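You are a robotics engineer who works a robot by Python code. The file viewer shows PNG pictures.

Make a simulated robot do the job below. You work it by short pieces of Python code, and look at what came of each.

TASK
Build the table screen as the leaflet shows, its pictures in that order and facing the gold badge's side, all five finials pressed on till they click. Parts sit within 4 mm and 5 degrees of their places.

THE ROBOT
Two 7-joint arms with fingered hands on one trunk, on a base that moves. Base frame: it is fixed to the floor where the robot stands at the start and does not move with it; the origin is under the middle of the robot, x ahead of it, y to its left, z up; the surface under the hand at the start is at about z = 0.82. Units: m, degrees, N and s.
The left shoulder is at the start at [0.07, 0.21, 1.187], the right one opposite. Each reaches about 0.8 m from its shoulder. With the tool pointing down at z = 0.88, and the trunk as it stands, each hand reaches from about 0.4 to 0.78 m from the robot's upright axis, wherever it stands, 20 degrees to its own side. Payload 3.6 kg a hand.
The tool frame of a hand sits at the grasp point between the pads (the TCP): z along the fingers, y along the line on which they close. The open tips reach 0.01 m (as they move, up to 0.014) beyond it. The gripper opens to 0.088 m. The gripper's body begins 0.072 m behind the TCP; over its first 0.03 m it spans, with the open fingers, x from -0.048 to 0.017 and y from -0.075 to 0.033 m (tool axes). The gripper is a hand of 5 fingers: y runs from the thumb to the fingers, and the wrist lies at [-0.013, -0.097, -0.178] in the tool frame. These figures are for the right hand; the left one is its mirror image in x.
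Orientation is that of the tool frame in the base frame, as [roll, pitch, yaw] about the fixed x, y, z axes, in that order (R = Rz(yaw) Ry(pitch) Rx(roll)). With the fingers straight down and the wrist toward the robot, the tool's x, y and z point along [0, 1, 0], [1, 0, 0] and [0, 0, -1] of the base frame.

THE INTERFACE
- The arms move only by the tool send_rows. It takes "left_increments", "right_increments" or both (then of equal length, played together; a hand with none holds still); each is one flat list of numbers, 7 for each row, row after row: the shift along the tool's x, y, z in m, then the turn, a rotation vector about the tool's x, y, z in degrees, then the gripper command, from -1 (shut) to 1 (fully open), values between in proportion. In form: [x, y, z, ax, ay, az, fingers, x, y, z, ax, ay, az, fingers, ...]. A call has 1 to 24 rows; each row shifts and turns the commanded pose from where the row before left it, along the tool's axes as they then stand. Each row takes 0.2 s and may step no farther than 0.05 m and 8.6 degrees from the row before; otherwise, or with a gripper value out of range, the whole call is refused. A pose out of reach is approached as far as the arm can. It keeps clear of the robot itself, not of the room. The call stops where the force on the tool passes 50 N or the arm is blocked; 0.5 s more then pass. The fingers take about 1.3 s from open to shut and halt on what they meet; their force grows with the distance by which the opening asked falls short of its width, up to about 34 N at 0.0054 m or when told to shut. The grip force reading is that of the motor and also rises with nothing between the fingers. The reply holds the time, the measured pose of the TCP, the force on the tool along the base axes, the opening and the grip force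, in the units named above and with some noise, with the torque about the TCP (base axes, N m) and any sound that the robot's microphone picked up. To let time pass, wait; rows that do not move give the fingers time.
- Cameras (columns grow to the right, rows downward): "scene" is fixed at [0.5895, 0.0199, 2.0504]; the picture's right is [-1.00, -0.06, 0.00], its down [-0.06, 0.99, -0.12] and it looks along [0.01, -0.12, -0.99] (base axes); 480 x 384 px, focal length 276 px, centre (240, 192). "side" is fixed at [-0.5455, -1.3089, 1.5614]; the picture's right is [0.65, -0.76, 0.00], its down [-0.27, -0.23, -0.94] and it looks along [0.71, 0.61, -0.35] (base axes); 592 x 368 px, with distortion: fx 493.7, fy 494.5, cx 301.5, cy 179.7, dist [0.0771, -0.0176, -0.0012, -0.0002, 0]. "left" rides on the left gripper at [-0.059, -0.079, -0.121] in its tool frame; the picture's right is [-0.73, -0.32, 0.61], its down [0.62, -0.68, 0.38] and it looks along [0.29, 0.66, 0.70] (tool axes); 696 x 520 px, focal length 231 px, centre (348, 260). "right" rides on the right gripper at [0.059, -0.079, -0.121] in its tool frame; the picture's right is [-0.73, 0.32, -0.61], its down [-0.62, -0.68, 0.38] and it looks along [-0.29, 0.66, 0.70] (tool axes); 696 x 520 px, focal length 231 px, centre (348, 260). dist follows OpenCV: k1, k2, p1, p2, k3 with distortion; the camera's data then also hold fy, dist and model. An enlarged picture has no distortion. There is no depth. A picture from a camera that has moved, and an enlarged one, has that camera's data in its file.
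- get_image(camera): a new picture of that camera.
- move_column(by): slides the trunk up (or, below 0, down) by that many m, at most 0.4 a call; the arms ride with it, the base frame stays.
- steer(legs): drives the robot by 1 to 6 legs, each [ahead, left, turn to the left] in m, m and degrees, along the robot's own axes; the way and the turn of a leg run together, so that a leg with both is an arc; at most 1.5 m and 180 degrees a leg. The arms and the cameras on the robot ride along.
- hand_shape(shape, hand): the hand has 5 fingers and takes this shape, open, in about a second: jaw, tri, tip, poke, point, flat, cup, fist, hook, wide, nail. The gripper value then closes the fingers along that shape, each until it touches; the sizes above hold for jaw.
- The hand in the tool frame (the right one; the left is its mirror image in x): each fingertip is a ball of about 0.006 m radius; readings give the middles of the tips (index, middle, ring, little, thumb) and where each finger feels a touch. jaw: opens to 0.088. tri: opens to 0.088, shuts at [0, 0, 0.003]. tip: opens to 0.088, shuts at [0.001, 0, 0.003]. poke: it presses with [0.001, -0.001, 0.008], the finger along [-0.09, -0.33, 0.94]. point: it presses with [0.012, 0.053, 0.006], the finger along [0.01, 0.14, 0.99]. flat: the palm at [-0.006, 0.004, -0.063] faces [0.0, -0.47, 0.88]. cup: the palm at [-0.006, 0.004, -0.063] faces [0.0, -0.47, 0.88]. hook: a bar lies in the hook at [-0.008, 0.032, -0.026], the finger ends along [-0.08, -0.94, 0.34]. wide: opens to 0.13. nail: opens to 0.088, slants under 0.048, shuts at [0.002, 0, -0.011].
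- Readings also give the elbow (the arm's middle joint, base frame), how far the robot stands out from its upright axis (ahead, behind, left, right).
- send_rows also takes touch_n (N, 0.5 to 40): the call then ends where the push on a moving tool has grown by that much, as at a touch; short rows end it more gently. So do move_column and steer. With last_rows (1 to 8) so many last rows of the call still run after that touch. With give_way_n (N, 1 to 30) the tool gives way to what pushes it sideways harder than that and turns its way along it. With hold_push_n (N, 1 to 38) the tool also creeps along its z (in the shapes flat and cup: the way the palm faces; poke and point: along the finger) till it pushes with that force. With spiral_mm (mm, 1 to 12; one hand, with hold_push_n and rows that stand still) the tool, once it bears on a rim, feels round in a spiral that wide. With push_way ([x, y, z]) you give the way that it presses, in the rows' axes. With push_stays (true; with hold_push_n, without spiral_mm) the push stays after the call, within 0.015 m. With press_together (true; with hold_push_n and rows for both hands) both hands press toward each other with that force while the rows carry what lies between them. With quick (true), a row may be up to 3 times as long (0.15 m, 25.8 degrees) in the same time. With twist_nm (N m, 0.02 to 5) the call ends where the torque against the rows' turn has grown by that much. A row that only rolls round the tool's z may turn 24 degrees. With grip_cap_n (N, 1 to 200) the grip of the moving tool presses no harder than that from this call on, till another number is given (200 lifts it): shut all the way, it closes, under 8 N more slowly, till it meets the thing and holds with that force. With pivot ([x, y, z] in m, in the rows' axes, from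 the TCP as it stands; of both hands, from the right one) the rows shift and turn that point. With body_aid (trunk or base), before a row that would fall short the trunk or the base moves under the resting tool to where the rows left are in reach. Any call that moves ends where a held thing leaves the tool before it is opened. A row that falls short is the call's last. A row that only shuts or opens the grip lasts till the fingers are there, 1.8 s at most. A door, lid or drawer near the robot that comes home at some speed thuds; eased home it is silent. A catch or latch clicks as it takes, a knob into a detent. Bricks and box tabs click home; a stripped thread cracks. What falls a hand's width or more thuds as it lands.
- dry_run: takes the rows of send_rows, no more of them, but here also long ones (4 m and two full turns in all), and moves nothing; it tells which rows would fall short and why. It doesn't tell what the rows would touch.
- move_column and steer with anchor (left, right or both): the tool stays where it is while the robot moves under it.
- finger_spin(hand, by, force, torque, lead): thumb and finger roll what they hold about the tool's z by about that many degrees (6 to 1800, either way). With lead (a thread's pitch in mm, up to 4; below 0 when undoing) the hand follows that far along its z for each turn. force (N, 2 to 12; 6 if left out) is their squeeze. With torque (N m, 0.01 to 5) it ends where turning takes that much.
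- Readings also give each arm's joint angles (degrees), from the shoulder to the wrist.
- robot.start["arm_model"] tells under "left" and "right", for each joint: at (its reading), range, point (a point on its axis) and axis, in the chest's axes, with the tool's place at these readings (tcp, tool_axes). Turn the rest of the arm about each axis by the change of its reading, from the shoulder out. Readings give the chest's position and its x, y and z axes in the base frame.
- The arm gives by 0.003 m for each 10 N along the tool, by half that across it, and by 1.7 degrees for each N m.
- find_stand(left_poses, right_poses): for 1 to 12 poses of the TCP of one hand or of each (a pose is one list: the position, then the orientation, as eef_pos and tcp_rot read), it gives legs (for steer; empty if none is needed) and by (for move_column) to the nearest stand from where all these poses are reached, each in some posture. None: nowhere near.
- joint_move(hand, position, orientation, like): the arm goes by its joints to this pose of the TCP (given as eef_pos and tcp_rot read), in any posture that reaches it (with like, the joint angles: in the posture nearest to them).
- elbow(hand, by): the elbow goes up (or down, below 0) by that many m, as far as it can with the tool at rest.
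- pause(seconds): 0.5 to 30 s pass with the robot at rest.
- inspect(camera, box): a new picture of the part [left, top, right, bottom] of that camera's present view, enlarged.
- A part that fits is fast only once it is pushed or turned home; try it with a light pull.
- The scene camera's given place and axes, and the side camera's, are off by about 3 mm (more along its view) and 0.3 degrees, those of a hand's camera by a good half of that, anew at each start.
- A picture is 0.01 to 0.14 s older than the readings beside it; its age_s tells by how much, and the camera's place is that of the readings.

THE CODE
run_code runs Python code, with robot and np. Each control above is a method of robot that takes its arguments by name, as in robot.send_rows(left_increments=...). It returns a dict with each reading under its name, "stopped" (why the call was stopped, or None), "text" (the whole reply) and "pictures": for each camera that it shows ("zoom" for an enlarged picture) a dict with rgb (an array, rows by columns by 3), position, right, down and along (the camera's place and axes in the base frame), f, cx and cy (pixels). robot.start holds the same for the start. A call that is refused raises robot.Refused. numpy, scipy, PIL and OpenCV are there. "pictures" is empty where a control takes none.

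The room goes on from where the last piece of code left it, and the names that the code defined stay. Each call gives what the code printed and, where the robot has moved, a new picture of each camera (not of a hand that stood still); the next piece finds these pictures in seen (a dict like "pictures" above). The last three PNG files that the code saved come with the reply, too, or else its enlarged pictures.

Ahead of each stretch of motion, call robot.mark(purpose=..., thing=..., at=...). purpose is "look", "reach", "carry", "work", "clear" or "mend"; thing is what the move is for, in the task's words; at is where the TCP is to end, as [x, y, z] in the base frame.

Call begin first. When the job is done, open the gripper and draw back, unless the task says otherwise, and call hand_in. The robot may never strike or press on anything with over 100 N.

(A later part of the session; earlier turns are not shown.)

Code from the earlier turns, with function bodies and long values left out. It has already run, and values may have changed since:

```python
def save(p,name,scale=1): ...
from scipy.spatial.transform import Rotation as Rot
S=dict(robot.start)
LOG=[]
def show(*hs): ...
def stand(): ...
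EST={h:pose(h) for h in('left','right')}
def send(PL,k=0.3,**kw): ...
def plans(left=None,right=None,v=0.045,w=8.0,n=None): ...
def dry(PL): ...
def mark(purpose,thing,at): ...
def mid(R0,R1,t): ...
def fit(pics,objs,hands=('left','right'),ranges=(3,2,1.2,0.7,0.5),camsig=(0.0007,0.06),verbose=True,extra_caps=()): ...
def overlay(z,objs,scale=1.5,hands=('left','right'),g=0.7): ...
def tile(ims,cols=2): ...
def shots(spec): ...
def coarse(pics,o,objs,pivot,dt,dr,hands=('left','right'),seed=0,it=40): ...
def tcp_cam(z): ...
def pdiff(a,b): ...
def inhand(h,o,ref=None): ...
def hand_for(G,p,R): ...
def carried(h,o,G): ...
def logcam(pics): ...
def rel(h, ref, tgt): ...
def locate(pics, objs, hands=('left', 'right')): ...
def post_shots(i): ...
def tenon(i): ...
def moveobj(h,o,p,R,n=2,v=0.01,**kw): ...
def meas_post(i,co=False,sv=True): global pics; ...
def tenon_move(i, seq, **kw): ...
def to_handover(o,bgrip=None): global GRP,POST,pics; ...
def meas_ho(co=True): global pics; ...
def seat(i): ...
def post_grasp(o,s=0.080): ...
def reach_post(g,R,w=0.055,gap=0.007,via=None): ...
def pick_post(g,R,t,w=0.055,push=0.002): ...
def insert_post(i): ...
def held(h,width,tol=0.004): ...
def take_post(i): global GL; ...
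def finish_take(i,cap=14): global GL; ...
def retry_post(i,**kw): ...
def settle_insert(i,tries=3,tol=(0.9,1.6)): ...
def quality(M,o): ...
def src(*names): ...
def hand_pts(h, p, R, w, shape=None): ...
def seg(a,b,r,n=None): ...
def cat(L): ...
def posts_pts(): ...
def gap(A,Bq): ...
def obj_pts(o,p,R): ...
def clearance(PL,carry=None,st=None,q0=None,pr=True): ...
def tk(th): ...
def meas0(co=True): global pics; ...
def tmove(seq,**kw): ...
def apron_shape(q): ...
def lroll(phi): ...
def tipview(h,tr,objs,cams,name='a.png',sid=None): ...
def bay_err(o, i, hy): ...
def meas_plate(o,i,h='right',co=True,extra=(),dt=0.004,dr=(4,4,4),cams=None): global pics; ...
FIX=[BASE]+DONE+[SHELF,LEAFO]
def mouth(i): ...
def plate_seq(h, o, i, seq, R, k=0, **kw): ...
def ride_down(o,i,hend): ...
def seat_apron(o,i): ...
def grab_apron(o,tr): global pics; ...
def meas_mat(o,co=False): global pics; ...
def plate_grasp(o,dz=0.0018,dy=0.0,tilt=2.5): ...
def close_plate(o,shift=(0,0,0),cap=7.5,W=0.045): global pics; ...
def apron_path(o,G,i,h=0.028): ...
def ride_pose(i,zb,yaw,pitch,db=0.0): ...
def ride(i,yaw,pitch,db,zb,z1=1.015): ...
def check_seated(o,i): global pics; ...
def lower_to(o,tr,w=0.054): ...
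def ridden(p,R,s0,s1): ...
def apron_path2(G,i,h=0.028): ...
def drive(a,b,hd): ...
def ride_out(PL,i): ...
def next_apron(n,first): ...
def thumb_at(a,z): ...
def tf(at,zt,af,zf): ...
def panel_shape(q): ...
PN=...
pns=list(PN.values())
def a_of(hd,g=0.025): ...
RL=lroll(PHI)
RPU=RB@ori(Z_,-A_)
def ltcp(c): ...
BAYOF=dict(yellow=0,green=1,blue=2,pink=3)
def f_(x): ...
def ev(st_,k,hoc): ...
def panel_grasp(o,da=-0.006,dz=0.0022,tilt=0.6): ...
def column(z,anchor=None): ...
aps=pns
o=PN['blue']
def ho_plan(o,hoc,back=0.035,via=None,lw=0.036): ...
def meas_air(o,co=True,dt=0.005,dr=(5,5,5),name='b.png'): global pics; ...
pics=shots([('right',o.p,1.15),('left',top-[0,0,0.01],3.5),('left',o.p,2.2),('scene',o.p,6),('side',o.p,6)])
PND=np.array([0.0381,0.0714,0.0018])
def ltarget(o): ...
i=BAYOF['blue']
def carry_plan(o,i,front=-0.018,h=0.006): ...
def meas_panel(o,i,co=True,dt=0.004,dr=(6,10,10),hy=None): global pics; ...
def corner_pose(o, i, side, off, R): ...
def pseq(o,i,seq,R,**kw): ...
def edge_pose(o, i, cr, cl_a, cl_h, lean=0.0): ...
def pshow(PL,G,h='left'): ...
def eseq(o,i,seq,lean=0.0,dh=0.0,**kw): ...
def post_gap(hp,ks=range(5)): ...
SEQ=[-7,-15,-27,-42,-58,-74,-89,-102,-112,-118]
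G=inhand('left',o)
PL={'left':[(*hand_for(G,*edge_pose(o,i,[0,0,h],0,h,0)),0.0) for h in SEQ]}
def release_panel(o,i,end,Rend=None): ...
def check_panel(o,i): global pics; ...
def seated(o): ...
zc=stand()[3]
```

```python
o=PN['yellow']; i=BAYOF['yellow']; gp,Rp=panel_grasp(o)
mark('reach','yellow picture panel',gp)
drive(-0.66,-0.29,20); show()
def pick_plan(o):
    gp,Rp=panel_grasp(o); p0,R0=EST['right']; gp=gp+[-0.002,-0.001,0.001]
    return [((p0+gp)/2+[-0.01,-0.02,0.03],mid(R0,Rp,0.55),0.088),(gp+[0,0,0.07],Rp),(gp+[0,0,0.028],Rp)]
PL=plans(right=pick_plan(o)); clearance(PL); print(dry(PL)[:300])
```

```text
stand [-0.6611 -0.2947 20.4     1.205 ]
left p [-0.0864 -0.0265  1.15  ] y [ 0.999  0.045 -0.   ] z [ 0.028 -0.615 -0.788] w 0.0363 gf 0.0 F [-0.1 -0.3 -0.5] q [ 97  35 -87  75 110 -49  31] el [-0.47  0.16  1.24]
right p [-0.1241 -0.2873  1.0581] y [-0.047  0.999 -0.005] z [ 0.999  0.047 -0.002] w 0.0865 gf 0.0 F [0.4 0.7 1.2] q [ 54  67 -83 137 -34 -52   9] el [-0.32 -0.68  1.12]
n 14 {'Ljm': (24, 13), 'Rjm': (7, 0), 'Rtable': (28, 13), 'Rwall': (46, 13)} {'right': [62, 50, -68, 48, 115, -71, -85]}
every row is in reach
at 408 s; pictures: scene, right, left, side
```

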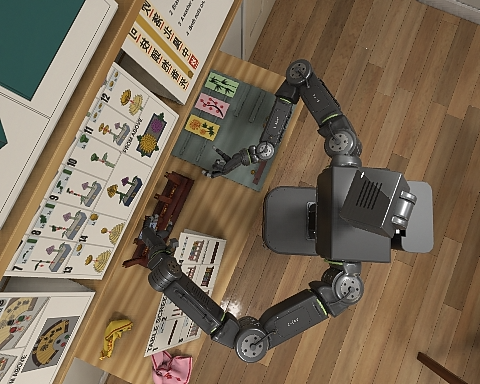

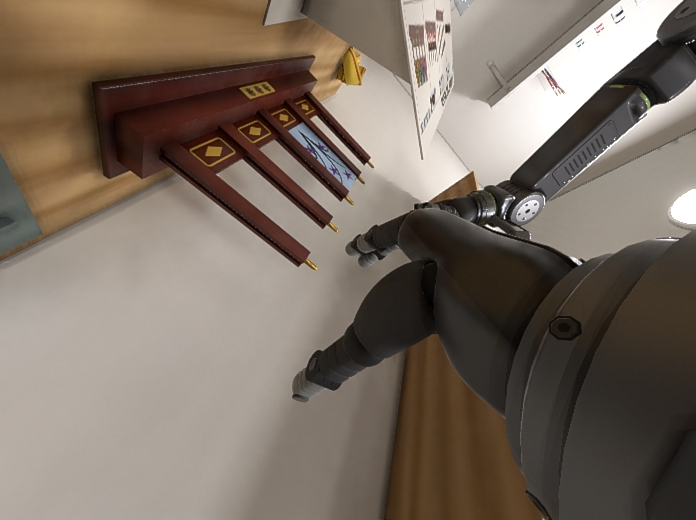

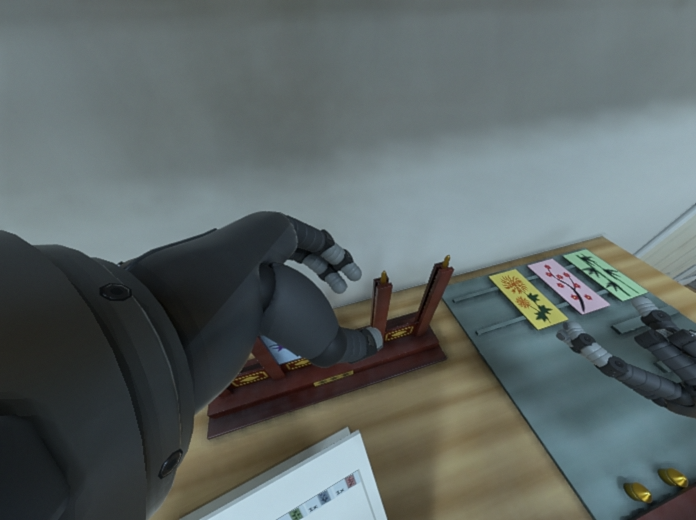

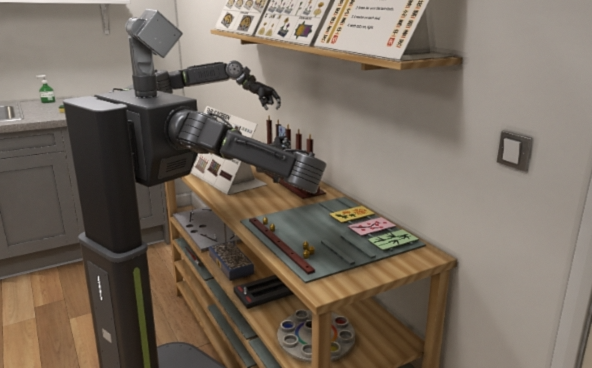

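```python
send(PL); show('right'); tr=meas_mat(o,co=True)
```

```text
>> right joints allow a turn about the tool's z of [40.0, -10.0]
right p [ 0.0035 -0.4523  0.8684] y [0.002 1.    0.012] z [ 0.     0.012 -1.   ] w 0.0865 gf 0.0 F [-0.7  0.1  0.5] q [ 71  52 -89  50 130 -65 -87] el [-0.26 -0.61  1.14]
yellow p [  11.31 -449.51  837.67] rot [  0.16  -0.07 -90.03] sd [0.23 0.14 0.15] [0.15 0.1  0.1 ] 
  n 468 rms 0.299 {'right_130': [0.0, -0.4, -0.9], 'scene': [-0.5, 1.1, 0.8], 'side': [-0.1, -0.4, -0.6]}
in tool [-6.1  1.2 30.7] off (array([ 2.08,  0.73, -0.62]), array([ 0.07,  0.06, -0.35])) 
 tips in plate [[-48.1, -13.9, 30.0], [-48.3, 1.7, 28.4], [50.6, -6.8, 29.4]]
at 411 s; pictures: scene, right, side, b.png
```

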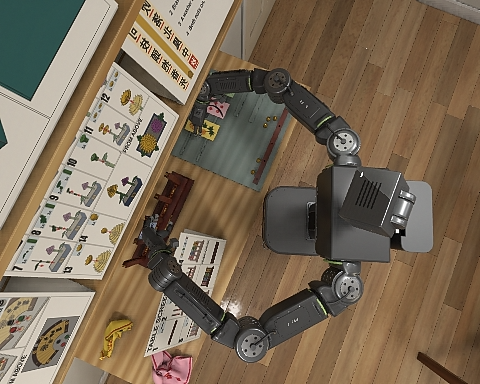

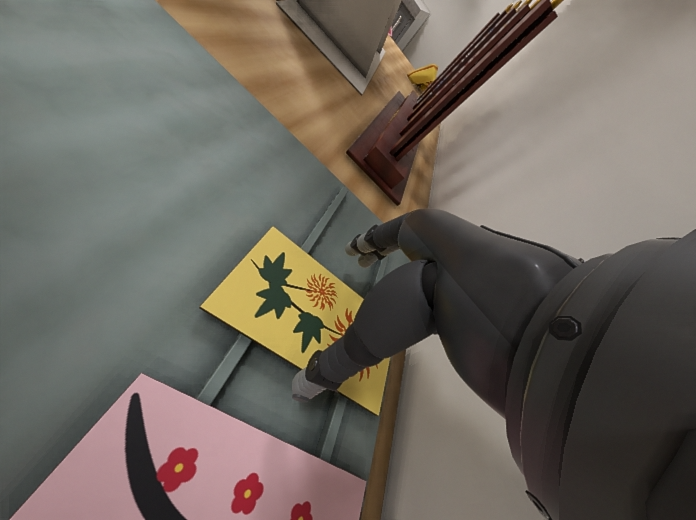

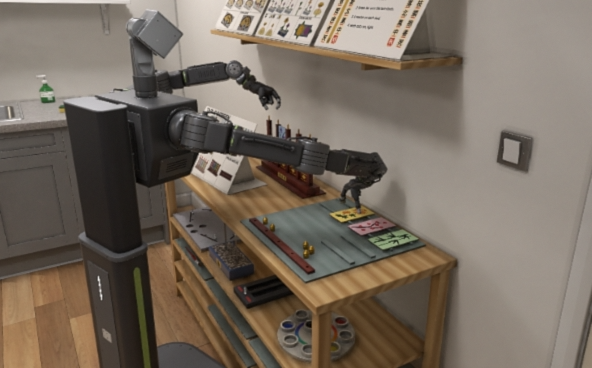

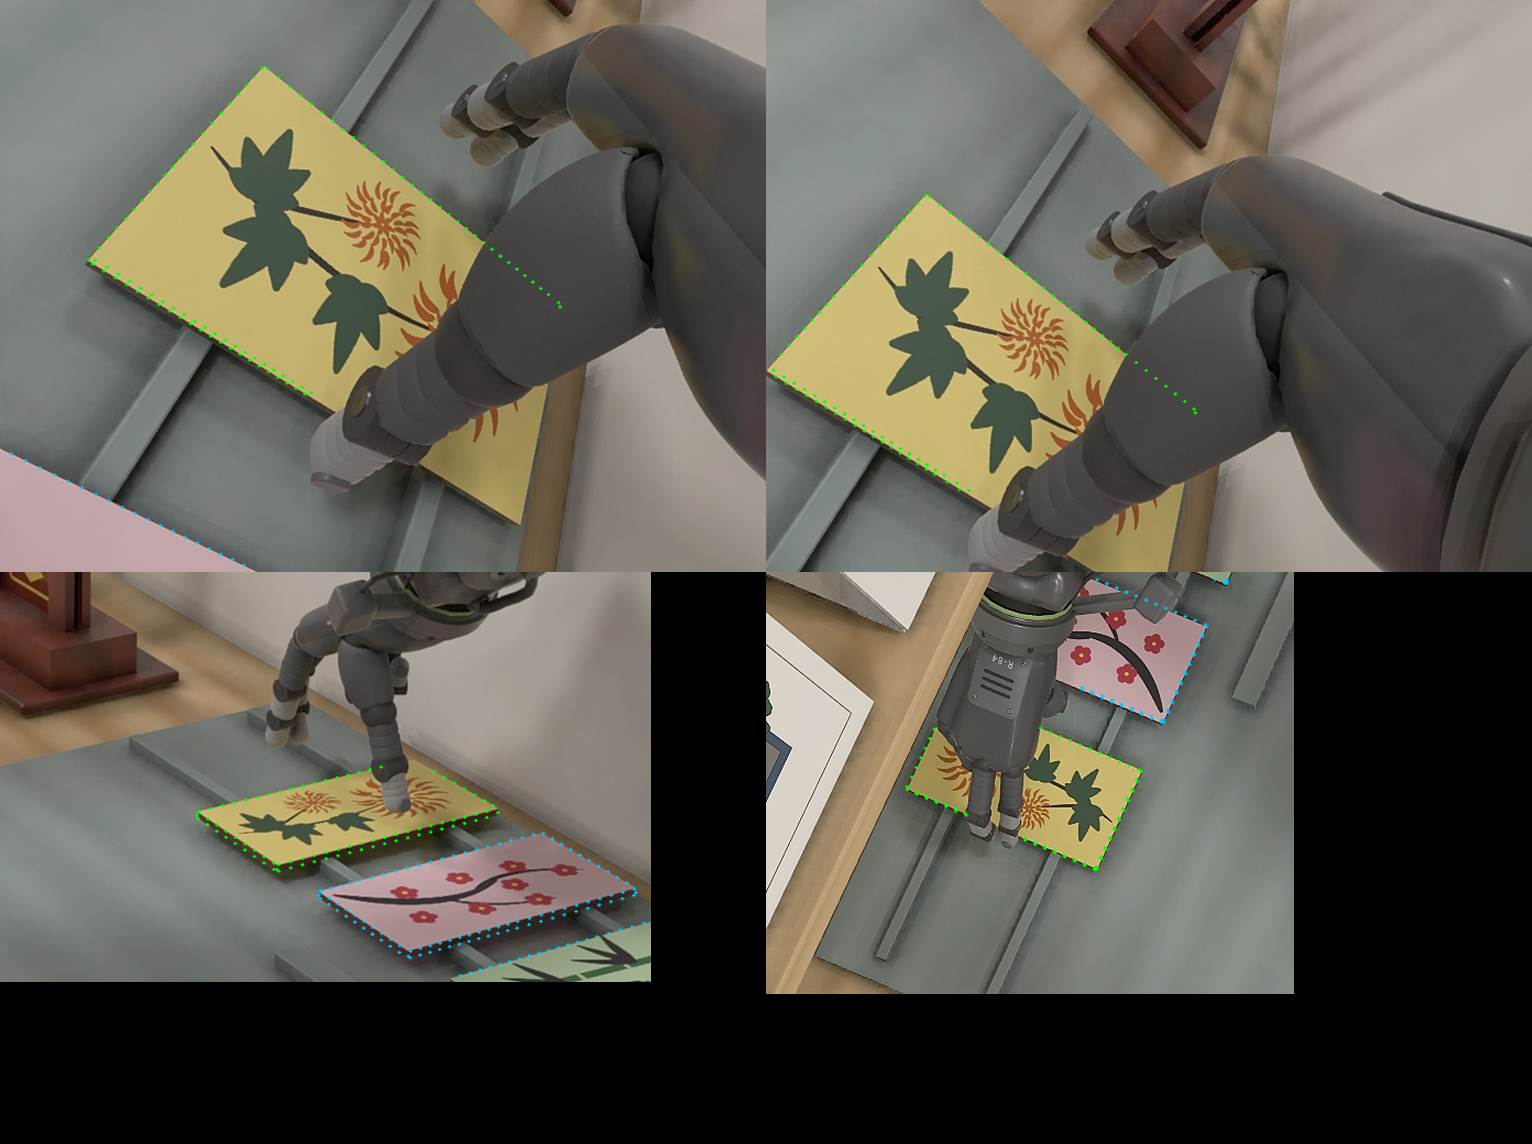

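```python
def face_shape(q):
    hx,hy,t=q if len(q) else PND
    return [('rim',np.array([-hx,-hy,-t]),np.array([hx,hy,t]))]
for q in pns: q.shape=face_shape
tr=meas_mat(o,co=True)
```

```text
yellow p [  10.86 -450.75  838.23] rot [  0.22   0.12 -89.91] sd [0.14 0.09 0.1 ] [0.09 0.07 0.07] 
  n 351 rms 0.253 {'right_131': [-0.8, -0.3, -0.3], 'scene': [-0.5, -0.6, -0.1], 'side': [0.3, -0.3, -0.8]}
in tool [-6.2 -0.1 29.1] off (array([ 1.57,  0.82, -1.58]), array([ 0.05,  0.07, -0.3 ])) 
 tips in plate [[-49.5, -13.9, 28.3], [-49.7, 1.7, 26.7], [49.2, -6.9, 28.1]]
at 411 s; pictures: b.png
```

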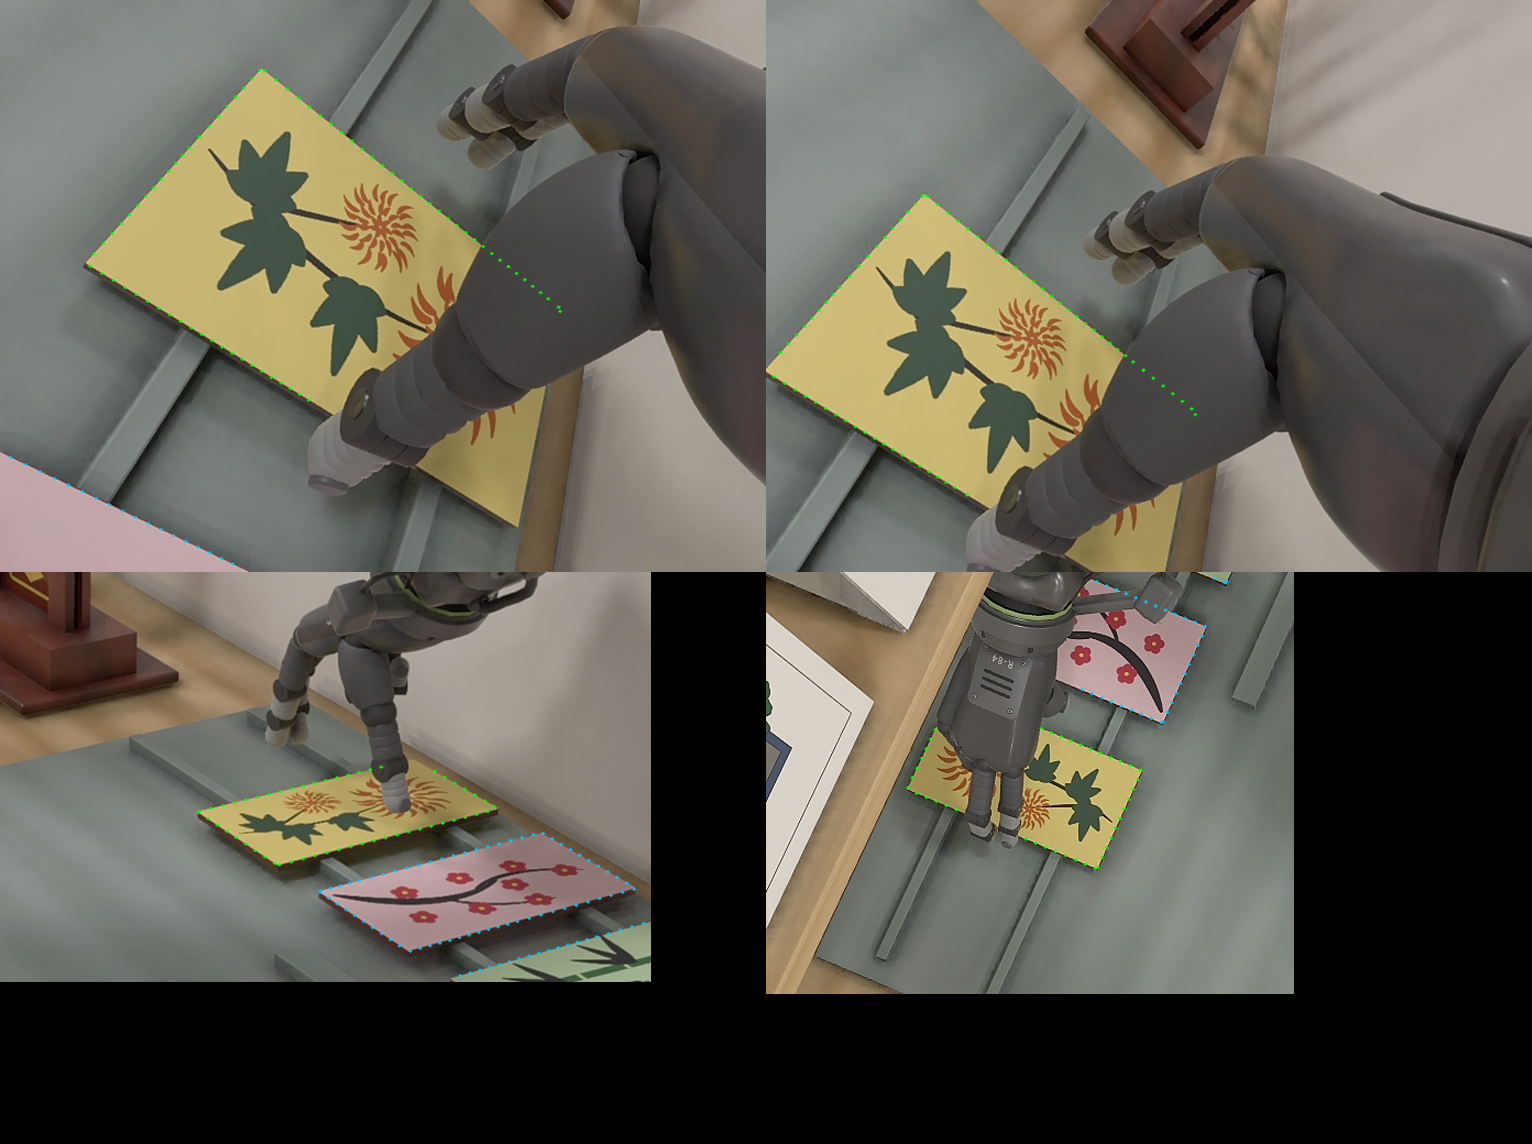

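```python
def down_to(o,tr,dz=0.0012):
    gp,Rp=panel_grasp(o,dz=dz); p,R=rel('right',tr,(gp,Rp))
    send({'right':[(np.r_[p[:2],p[2]+0.017],R,0.088),(p+[0,0,0.006],R,0.088),(p+[0,0,0.0015],R,0.088),(p,R,0.088)]},k=0); show('right')
    return meas_mat(o)
tr=down_to(o,tr)
```

```text
>> right joints allow a turn about the tool's z of [40.0, -10.0]
right p [ 0.0038 -0.4514  0.8406] y [-0.009  1.     0.01 ] z [-0.002  0.01  -1.   ] w 0.0865 gf 0.0 F [ 0.4 -0.2  0.7] q [ 68  49 -87  45 130 -65 -91] el [-0.26 -0.6   1.12]
yellow p [  10.83 -450.72  838.22] rot [  0.22   0.1  -89.89] sd [0.14 0.1  0.11] [0.1  0.07 0.07] 
  n 339 rms 0.267 {'right_132': [1.1, 0.7, -1.0], 'scene': [-0.5, -0.6, -0.2], 'side': [0.3, -0.3, -0.8]}
in tool [-5.8 -0.5  0.7] off (array([ 1.73,  1.28, -2.03]), array([ 0.09,  0.12, -0.14])) 
 tips in plate [[-50.0, -14.0, -0.1], [-50.3, 1.6, -1.7], [48.7, -6.2, -0.3]]
at 413 s; pictures: scene, right, side, b.png
```

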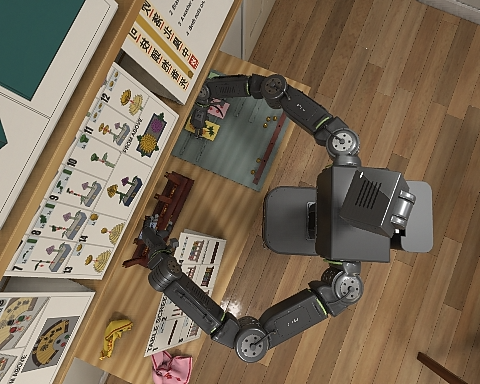

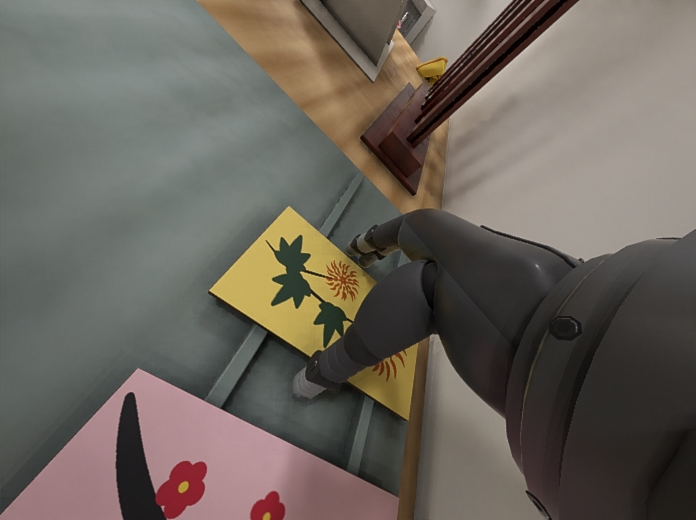

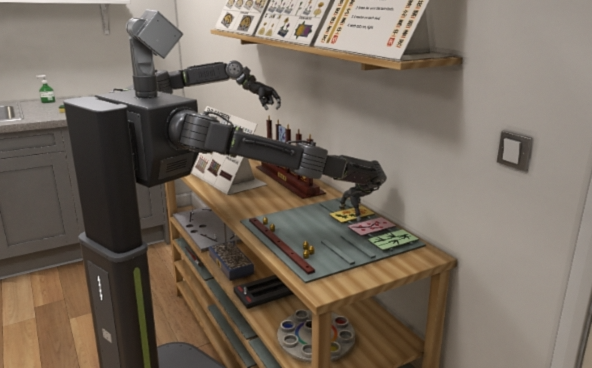

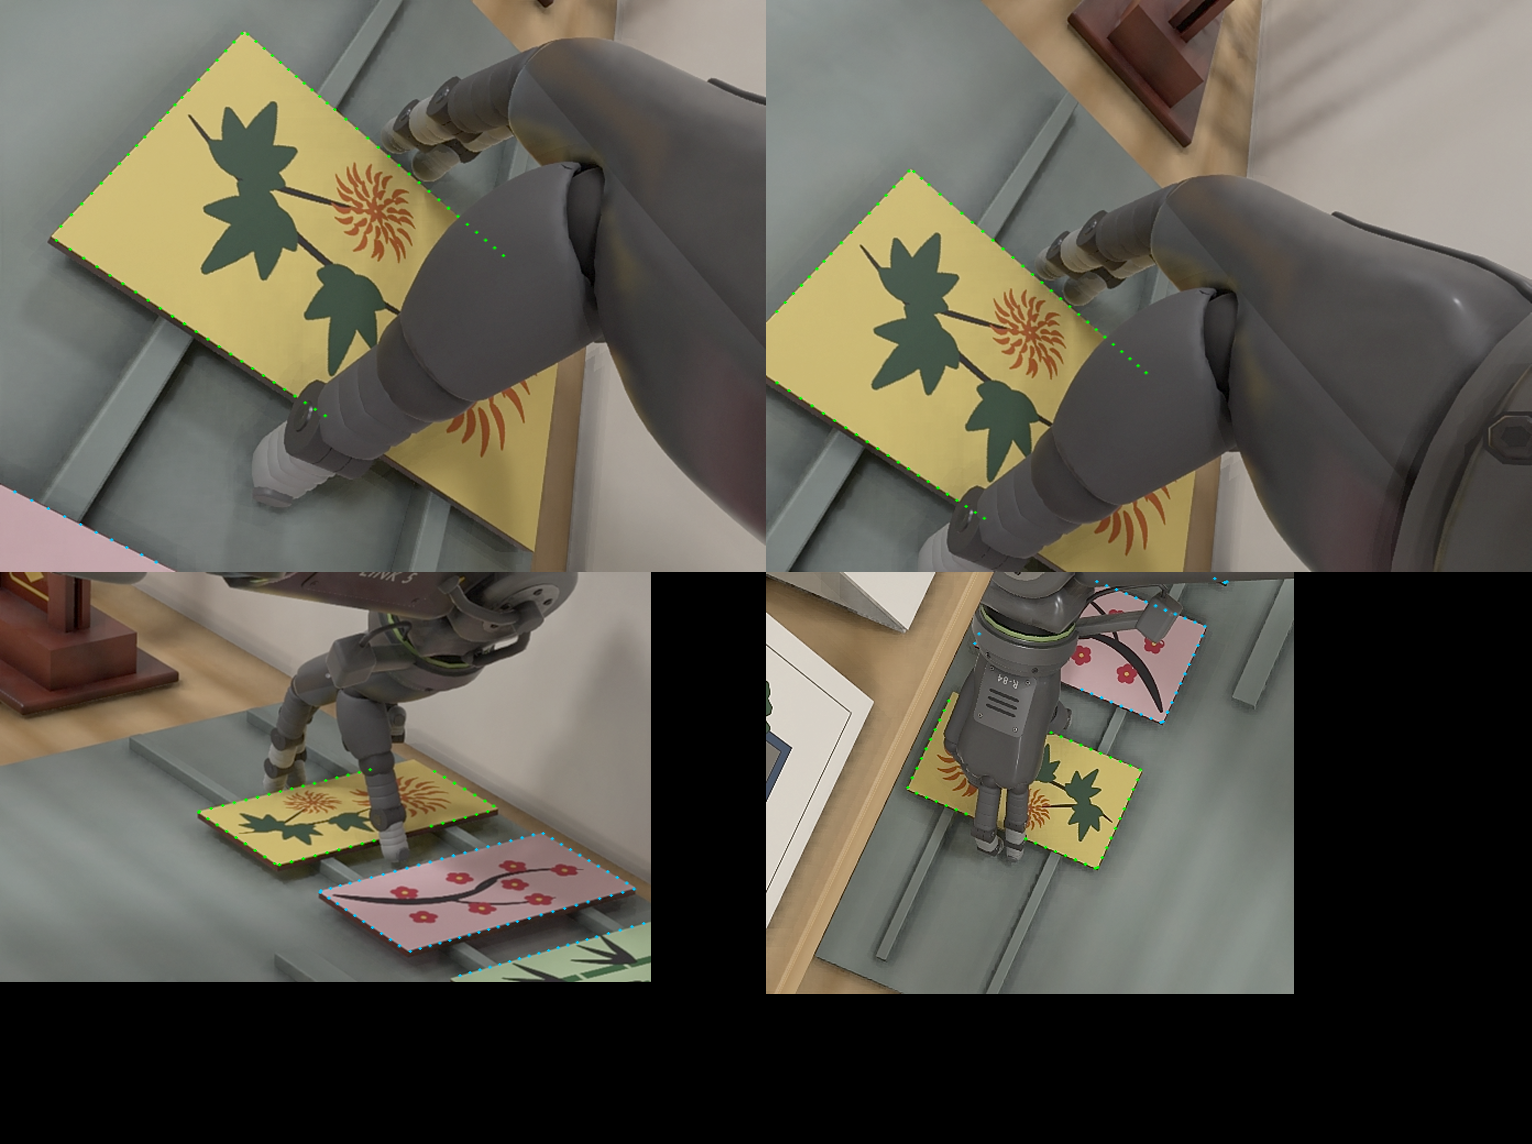

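```python
ok,Gt=close_plate(o,cap=7.5,W=0.076); print(LOG[-1].get('right_touch'))
G=inhand('right',o)
for hoc in ([-0.08,-0.27,1.075],[-0.07,-0.25,1.085],[-0.07,-0.3,1.08]):
    wl,wr=ho_plan(o,hoc); PL=plans(wl,wr,v=0.035,w=7)
    print(hoc); clearance(PL,carry=('right',o,G)); print(dry(PL)[:200])
```

```text
>> left_mean force [-0.05, -0.05, 0.02]
  >> right_mean force [-0.26, 0.03, 0.18]
  >> right_touch [[0.008, 0.0378, 0.0022], [-0.0077, 0.0379, 0.0033], None, None, [0.0, -0.0389, 0.0011]]
  >> right joints allow a turn about the tool's z of [40.0, -10.0]
right p [ 0.0036 -0.4515  0.8403] y [-0.009  1.     0.01 ] z [-0.002  0.01  -1.   ] w 0.0716 gf 7.2 F [ 0.1 -0.1 -0.1] q [ 68  49 -87  45 130 -65 -91] el [-0.26 -0.59  1.12]
yellow p [  11.   -451.88  838.46] rot [ -0.07   0.18 -88.76] sd [0.14 0.11 0.11] [0.11 0.07 0.07] 
  n 312 rms 0.271 {'right_133': [0.7, 0.7, -1.1], 'scene': [-0.5, -0.6, -0.2], 'side': [0.3, -0.3, -0.8]}
ok True [-6.4 -1.4  0.1] [[-0.017, -1.0, -0.002], [-1.0, 0.017, 0.01], [-0.01, 0.002, -1.0]] [[0.0083, 0.0407, 0.0039], [-0.007, 0.0425, 0.0033], [-0.021, -0.0053, -0.0499], [-0.0293, -0.0069, -0.0555], [0.001, -0.0426, 0.0022]]
[[0.008, 0.0378, 0.0022], [-0.0077, 0.0379, 0.0033], None, None, [0.0, -0.0389, 0.0011]]
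[-0.08, -0.27, 1.075]
n 15 {'Ljm': (27, 4), 'Rjm': (14, 12), 'Rtable': (17, 0), 'LR': (40, 14), 'o-other': (17, 14), 'o-table': (24, 0)} {'left': [94, 13, -79, 77, 86, -51, 59], 'right': [31, 55, -50, 129, -21, -44, -13]}
every row is in reach
[-0.07, -0.25, 1.085]
n 15 {'Ljm': (26, 5), 'Rjm': (15, 0), 'Rtable': (17, 0), 'LR': (40, 14), 'o-other': (17, 14), 'o-table': (24, 0)} {'left': [94, 13, -78, 73, 89, -53, 54], 'right': [36, 51, -51, 127, -18, -46, -16]}
every row is in reach
[-0.07, -0.3, 1.08]
n 15 {'Ljm': (27, 4), 'Rjm': (14, 13), 'Rtable': (17, 0), 'LR': (40, 14), 'o-other': (17, 14), 'o-table': (24, 0)} {'left': [95, 7, -80, 72, 86, -51, 60], 'right': [29, 61, -47, 130, -21, -40, -9]}
every row is in reach
at 414 s; pictures: scene, right, side, a.png
```

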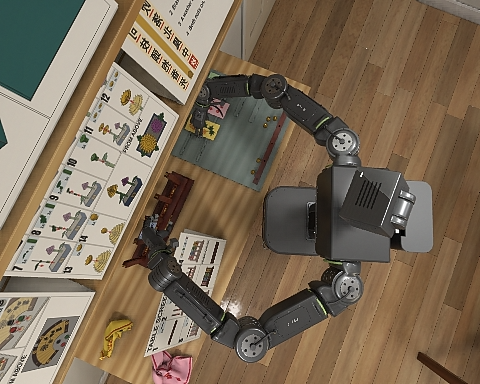

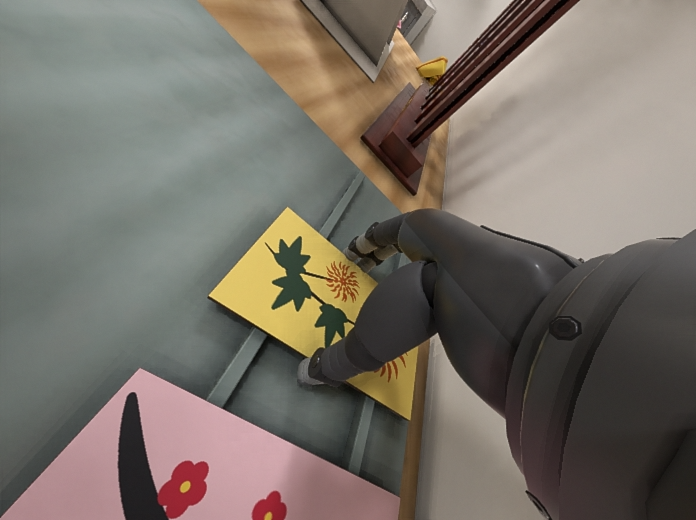

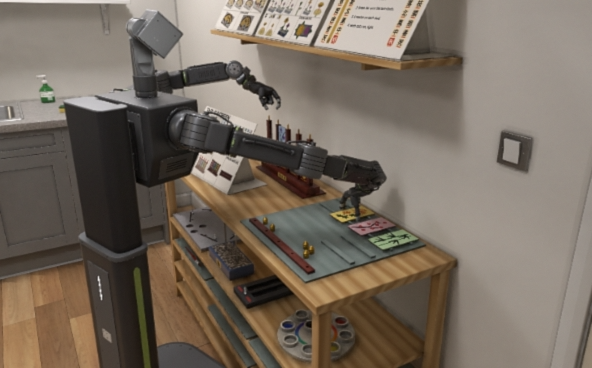

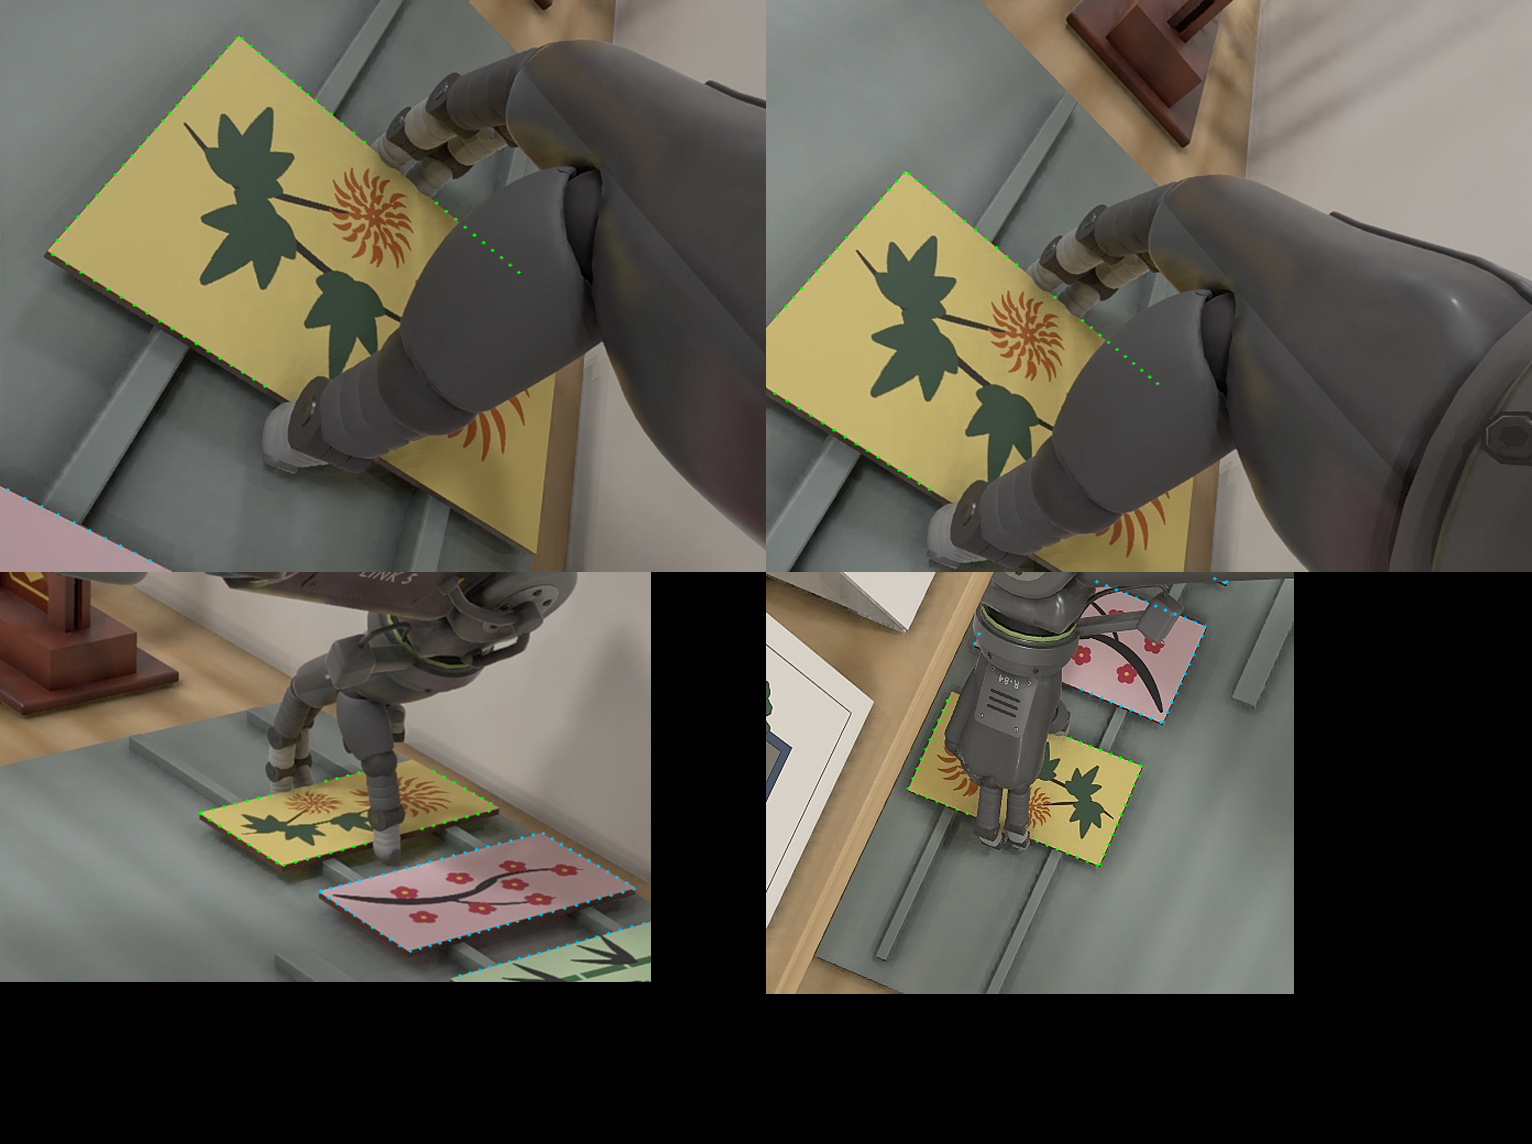

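```python
GLP=np.array([0,0.015,0.0573])
hoc=np.array([-0.07,-0.27,1.075]); mark('carry','yellow picture panel',hoc)
wl,wr=ho_plan(o,hoc); PL=plans(wl,wr,v=0.035,w=7); clearance(PL,carry=('right',o,G)); t=dry(PL); assert t.startswith('every row')
send(PL); carried('right',o,G); show()
def meas_air(o,co=True,dt=0.005,dr=(5,5,5),name='b.png'):
    global pics
    pics=shots([('right',o.p,1.15),('left',o.p+[0,0,0.03],2.2),('scene',o.p,6),('side',o.p,6)])
    ob=FIX+[o]; o.st=0.004; o.sr=4; locate(pics,ob)
    if co: print(coarse(pics,o,ob,o.p,dt,list(dr)))
    fit(pics,ob,ranges=(2,1.2,0.7,0.5),camsig=(0.0012,0.08))
    save(tile([overlay(z,ob,1.0 if z['cam'] in('left','right') else 1.3) for z in pics]),name)
    tl=tcp_cam(pics[1]); tr=tcp_cam(pics[0]); print('L off',pdiff(tl,EST['left']),'R off',pdiff(tr,EST['right']),'R',np.degrees(Rot.from_matrix(o.R@RPU.T).as_rotvec()).round(2)); return tl,tr
tl,tr=meas_air(o)
```

```text
n 15 {'Ljm': (27, 4), 'Rjm': (15, 0), 'Rtable': (17, 0), 'LR': (40, 14), 'o-other': (16, 14), 'o-table': (24, 0)} {'left': [94, 10, -79, 73, 87, -52, 57], 'right': [32, 54, -49, 127, -21, -43, -14]}
  >> right_touch [[0.0081, 0.0365, 0.0016], [-0.0079, 0.0372, 0.004], None, None, [-0.001, -0.0388, 0.0012]]
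  >> left joints allow a turn about the tool's z of [80.0, -70.0]
  >> right joints allow a turn about the tool's z of [160.0, -130.0]
left p [-0.0692 -0.2313  1.1621] y [ 1.    -0.001 -0.001] z [-0.002 -0.614 -0.789] w 0.0363 gf 0.0 F [ 0.6 -0.4 -1. ] q [103  12 -93  75  98 -42  58] el [-0.4   0.07  1.27]
right p [-0.0734 -0.2691  1.0673] y [0.005 1.    0.001] z [ 1.    -0.005 -0.002] w 0.0721 gf 7.6 F [-0.9 -0.7 -0.2] q [ 59  61 -81 128 -28 -51   7] el [-0.29 -0.65  1.12]
(array([ 0.0007,  0.0012, -0.0002, -0.6099,  0.0743, -0.2322]), np.float64(-828.3))
yellow p [ -69.64 -268.78 1074.84] rot [ 67.77 -70.2  -69.51] sd [0.17 0.2  0.17] [0.09 0.05 0.09] 
  n 1073 rms 0.366 {'left_134': [0.7, -0.6, 0.1], 'right_134': [1.0, 0.7, 1.6], 'scene': [0.0, -0.3, -0.0], 'side': [-0.2, -0.7, 0.1]}
L off (array([ 1.02,  0.05, -0.1 ]), array([ 0.21, -0.07,  0.1 ])) R off (array([2.23, 2.3 , 1.24]), array([ 0.24,  0.05, -0.03])) R [-0.98  0.38 -1.1 ]
at 419 s; pictures: scene, right, left, side, b.png
```

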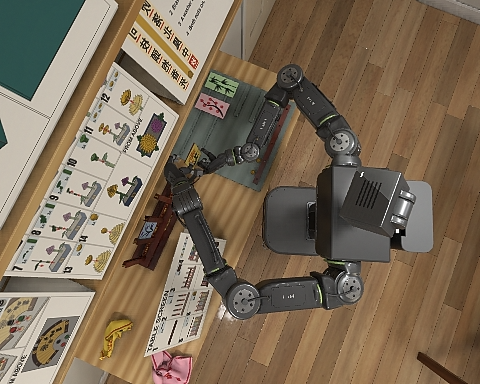

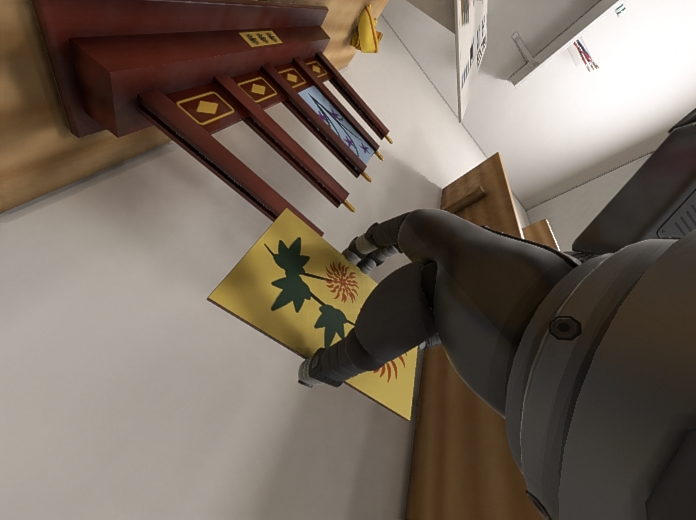

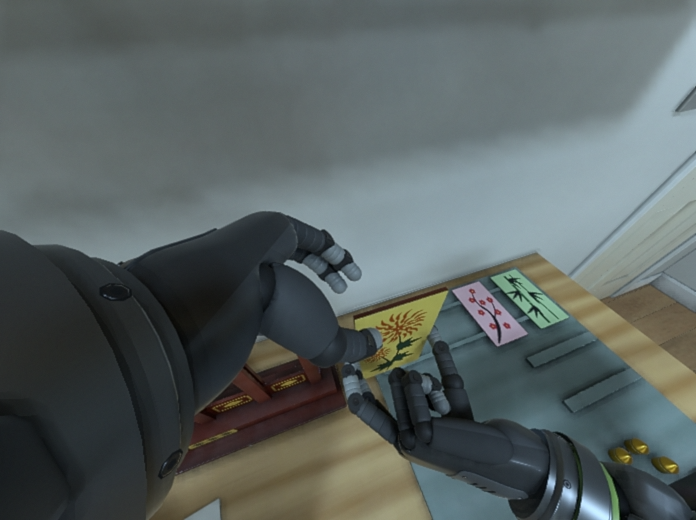

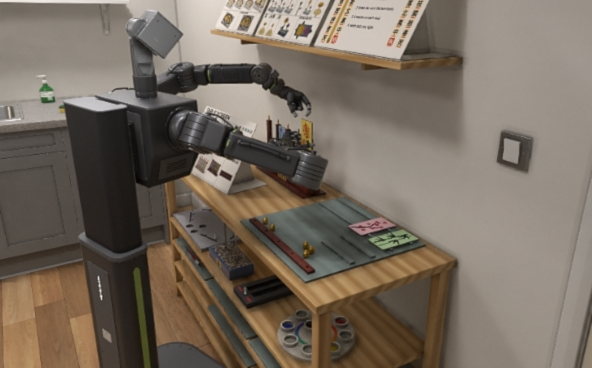

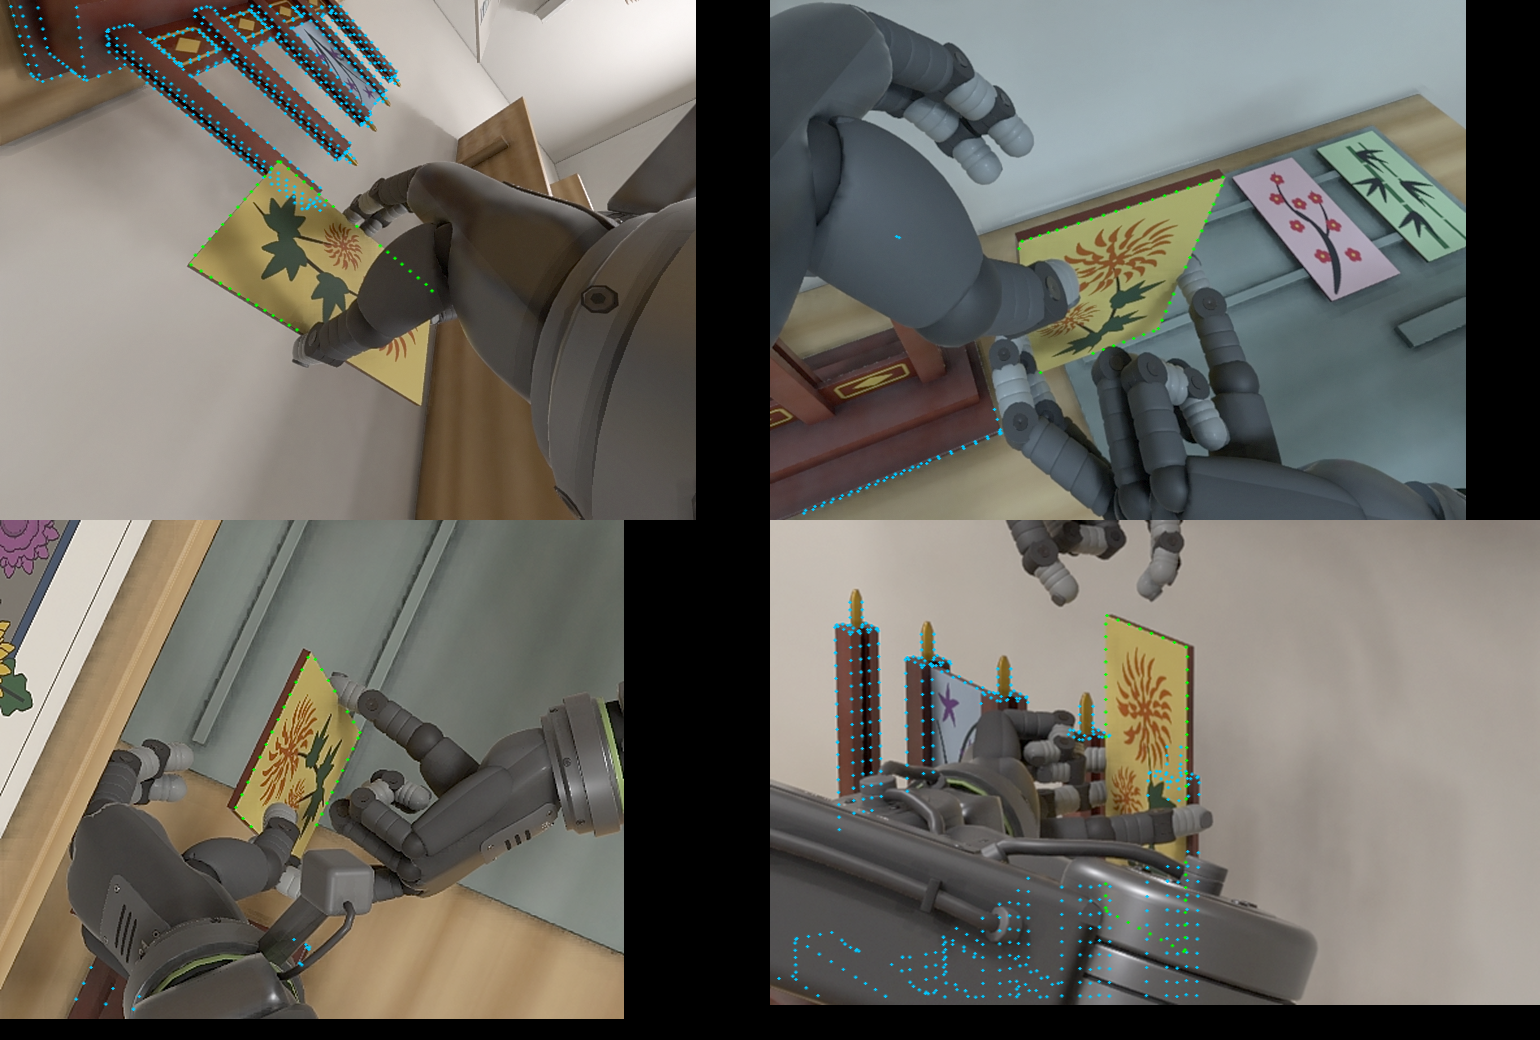

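```python
def both_shape(q): return panel_shape(q)+face_shape(q)
o.shape=both_shape
def left_take(o,tl):
    p,R=rel('left',tl,ltarget(o)); mark('reach',o.name+' picture panel',p)
    PL=plans(left=[(p-R[:,2]*0.02,R,0.028),(p,R,0.016)],v=0.012,w=4); clearance(PL)
    PL['left']+=[(p,R,0.0)]*2
    send(PL,k=0,grip_cap_n=5); show(); print(LOG[-1].get('left_touch'),LOG[-1].get('right_touch'),S['left_fingertips'])
left_take(o,tl)
tl,tr=meas_air(o,co=False)
```

```text
n 4 {'Ljm': (32, 3), 'Rjm': (17, 0), 'LR': (20, 3)} {'left': [91, 9, -81, 73, 86, -48, 57]}
  >> left_mean force [-0.1, -0.05, 0.5]
  >> left_touch [[-0.0082, 0.0009, 0.0042], [0.0068, 0.0012, 0.0027], None, None, [-0.0011, -0.0033, 0.0025]]
  >> right_mean force [-0.33, -0.14, -0.81]
  >> right_touch [[0.006, 0.0359, 0.0022], [-0.0072, 0.0369, 0.0034], None, None, [-0.0003, -0.0389, 0.001]]
  >> left joints allow a turn about the tool's z of [80.0, -70.0]
left p [-0.0689 -0.2491  1.1335] y [ 1.    -0.025 -0.014] z [-0.026 -0.633 -0.774] w 0.0 gf 4.6 F [0.2 0.8 0.9] q [100  10 -93  75  97 -40  58] el [-0.4   0.05  1.26]
right p [-0.0734 -0.2691  1.0672] y [0.005 1.    0.001] z [ 1.    -0.005 -0.002] w 0.0709 gf 7.8 F [-0.5 -0.8 -0.6] q [ 59  61 -81 128 -28 -51   7] el [-0.29 -0.65  1.12]
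[[-0.0082, 0.0009, 0.0042], [0.0068, 0.0012, 0.0027], None, None, [-0.0011, -0.0033, 0.0025]] [[0.006, 0.0359, 0.0022], [-0.0072, 0.0369, 0.0034], None, None, [-0.0003, -0.0389, 0.001]] [[-0.0084, 0.0056, 0.0036], [0.0076, 0.0049, 0.0032], [0.0208, -0.0064, -0.0488], [0.0303, -0.0067, -0.0557], [0.0001, -0.0083, 0.0023]]
yellow p [ -69.76 -268.68 1075.01] rot [ 68.03 -71.05 -69.7 ] sd [0.14 0.18 0.22] [0.11 0.07 0.1 ] 
  n 1239 rms 0.382 {'left_135': [0.3, 0.8, 2.4], 'right_135': [1.8, 1.1, 2.0], 'scene': [-0.4, 0.1, -0.1], 'side': [-0.2, -1.4, -0.2]}
L off (array([ 0.08,  0.56, -1.93]), array([-0.03,  0.03, -0.15])) R off (array([2.2 , 2.45, 1.75]), array([ 0.13,  0.12, -0.09])) R [-0.89 -0.26 -1.68]
at 422 s; pictures: scene, left, side, b.png
```

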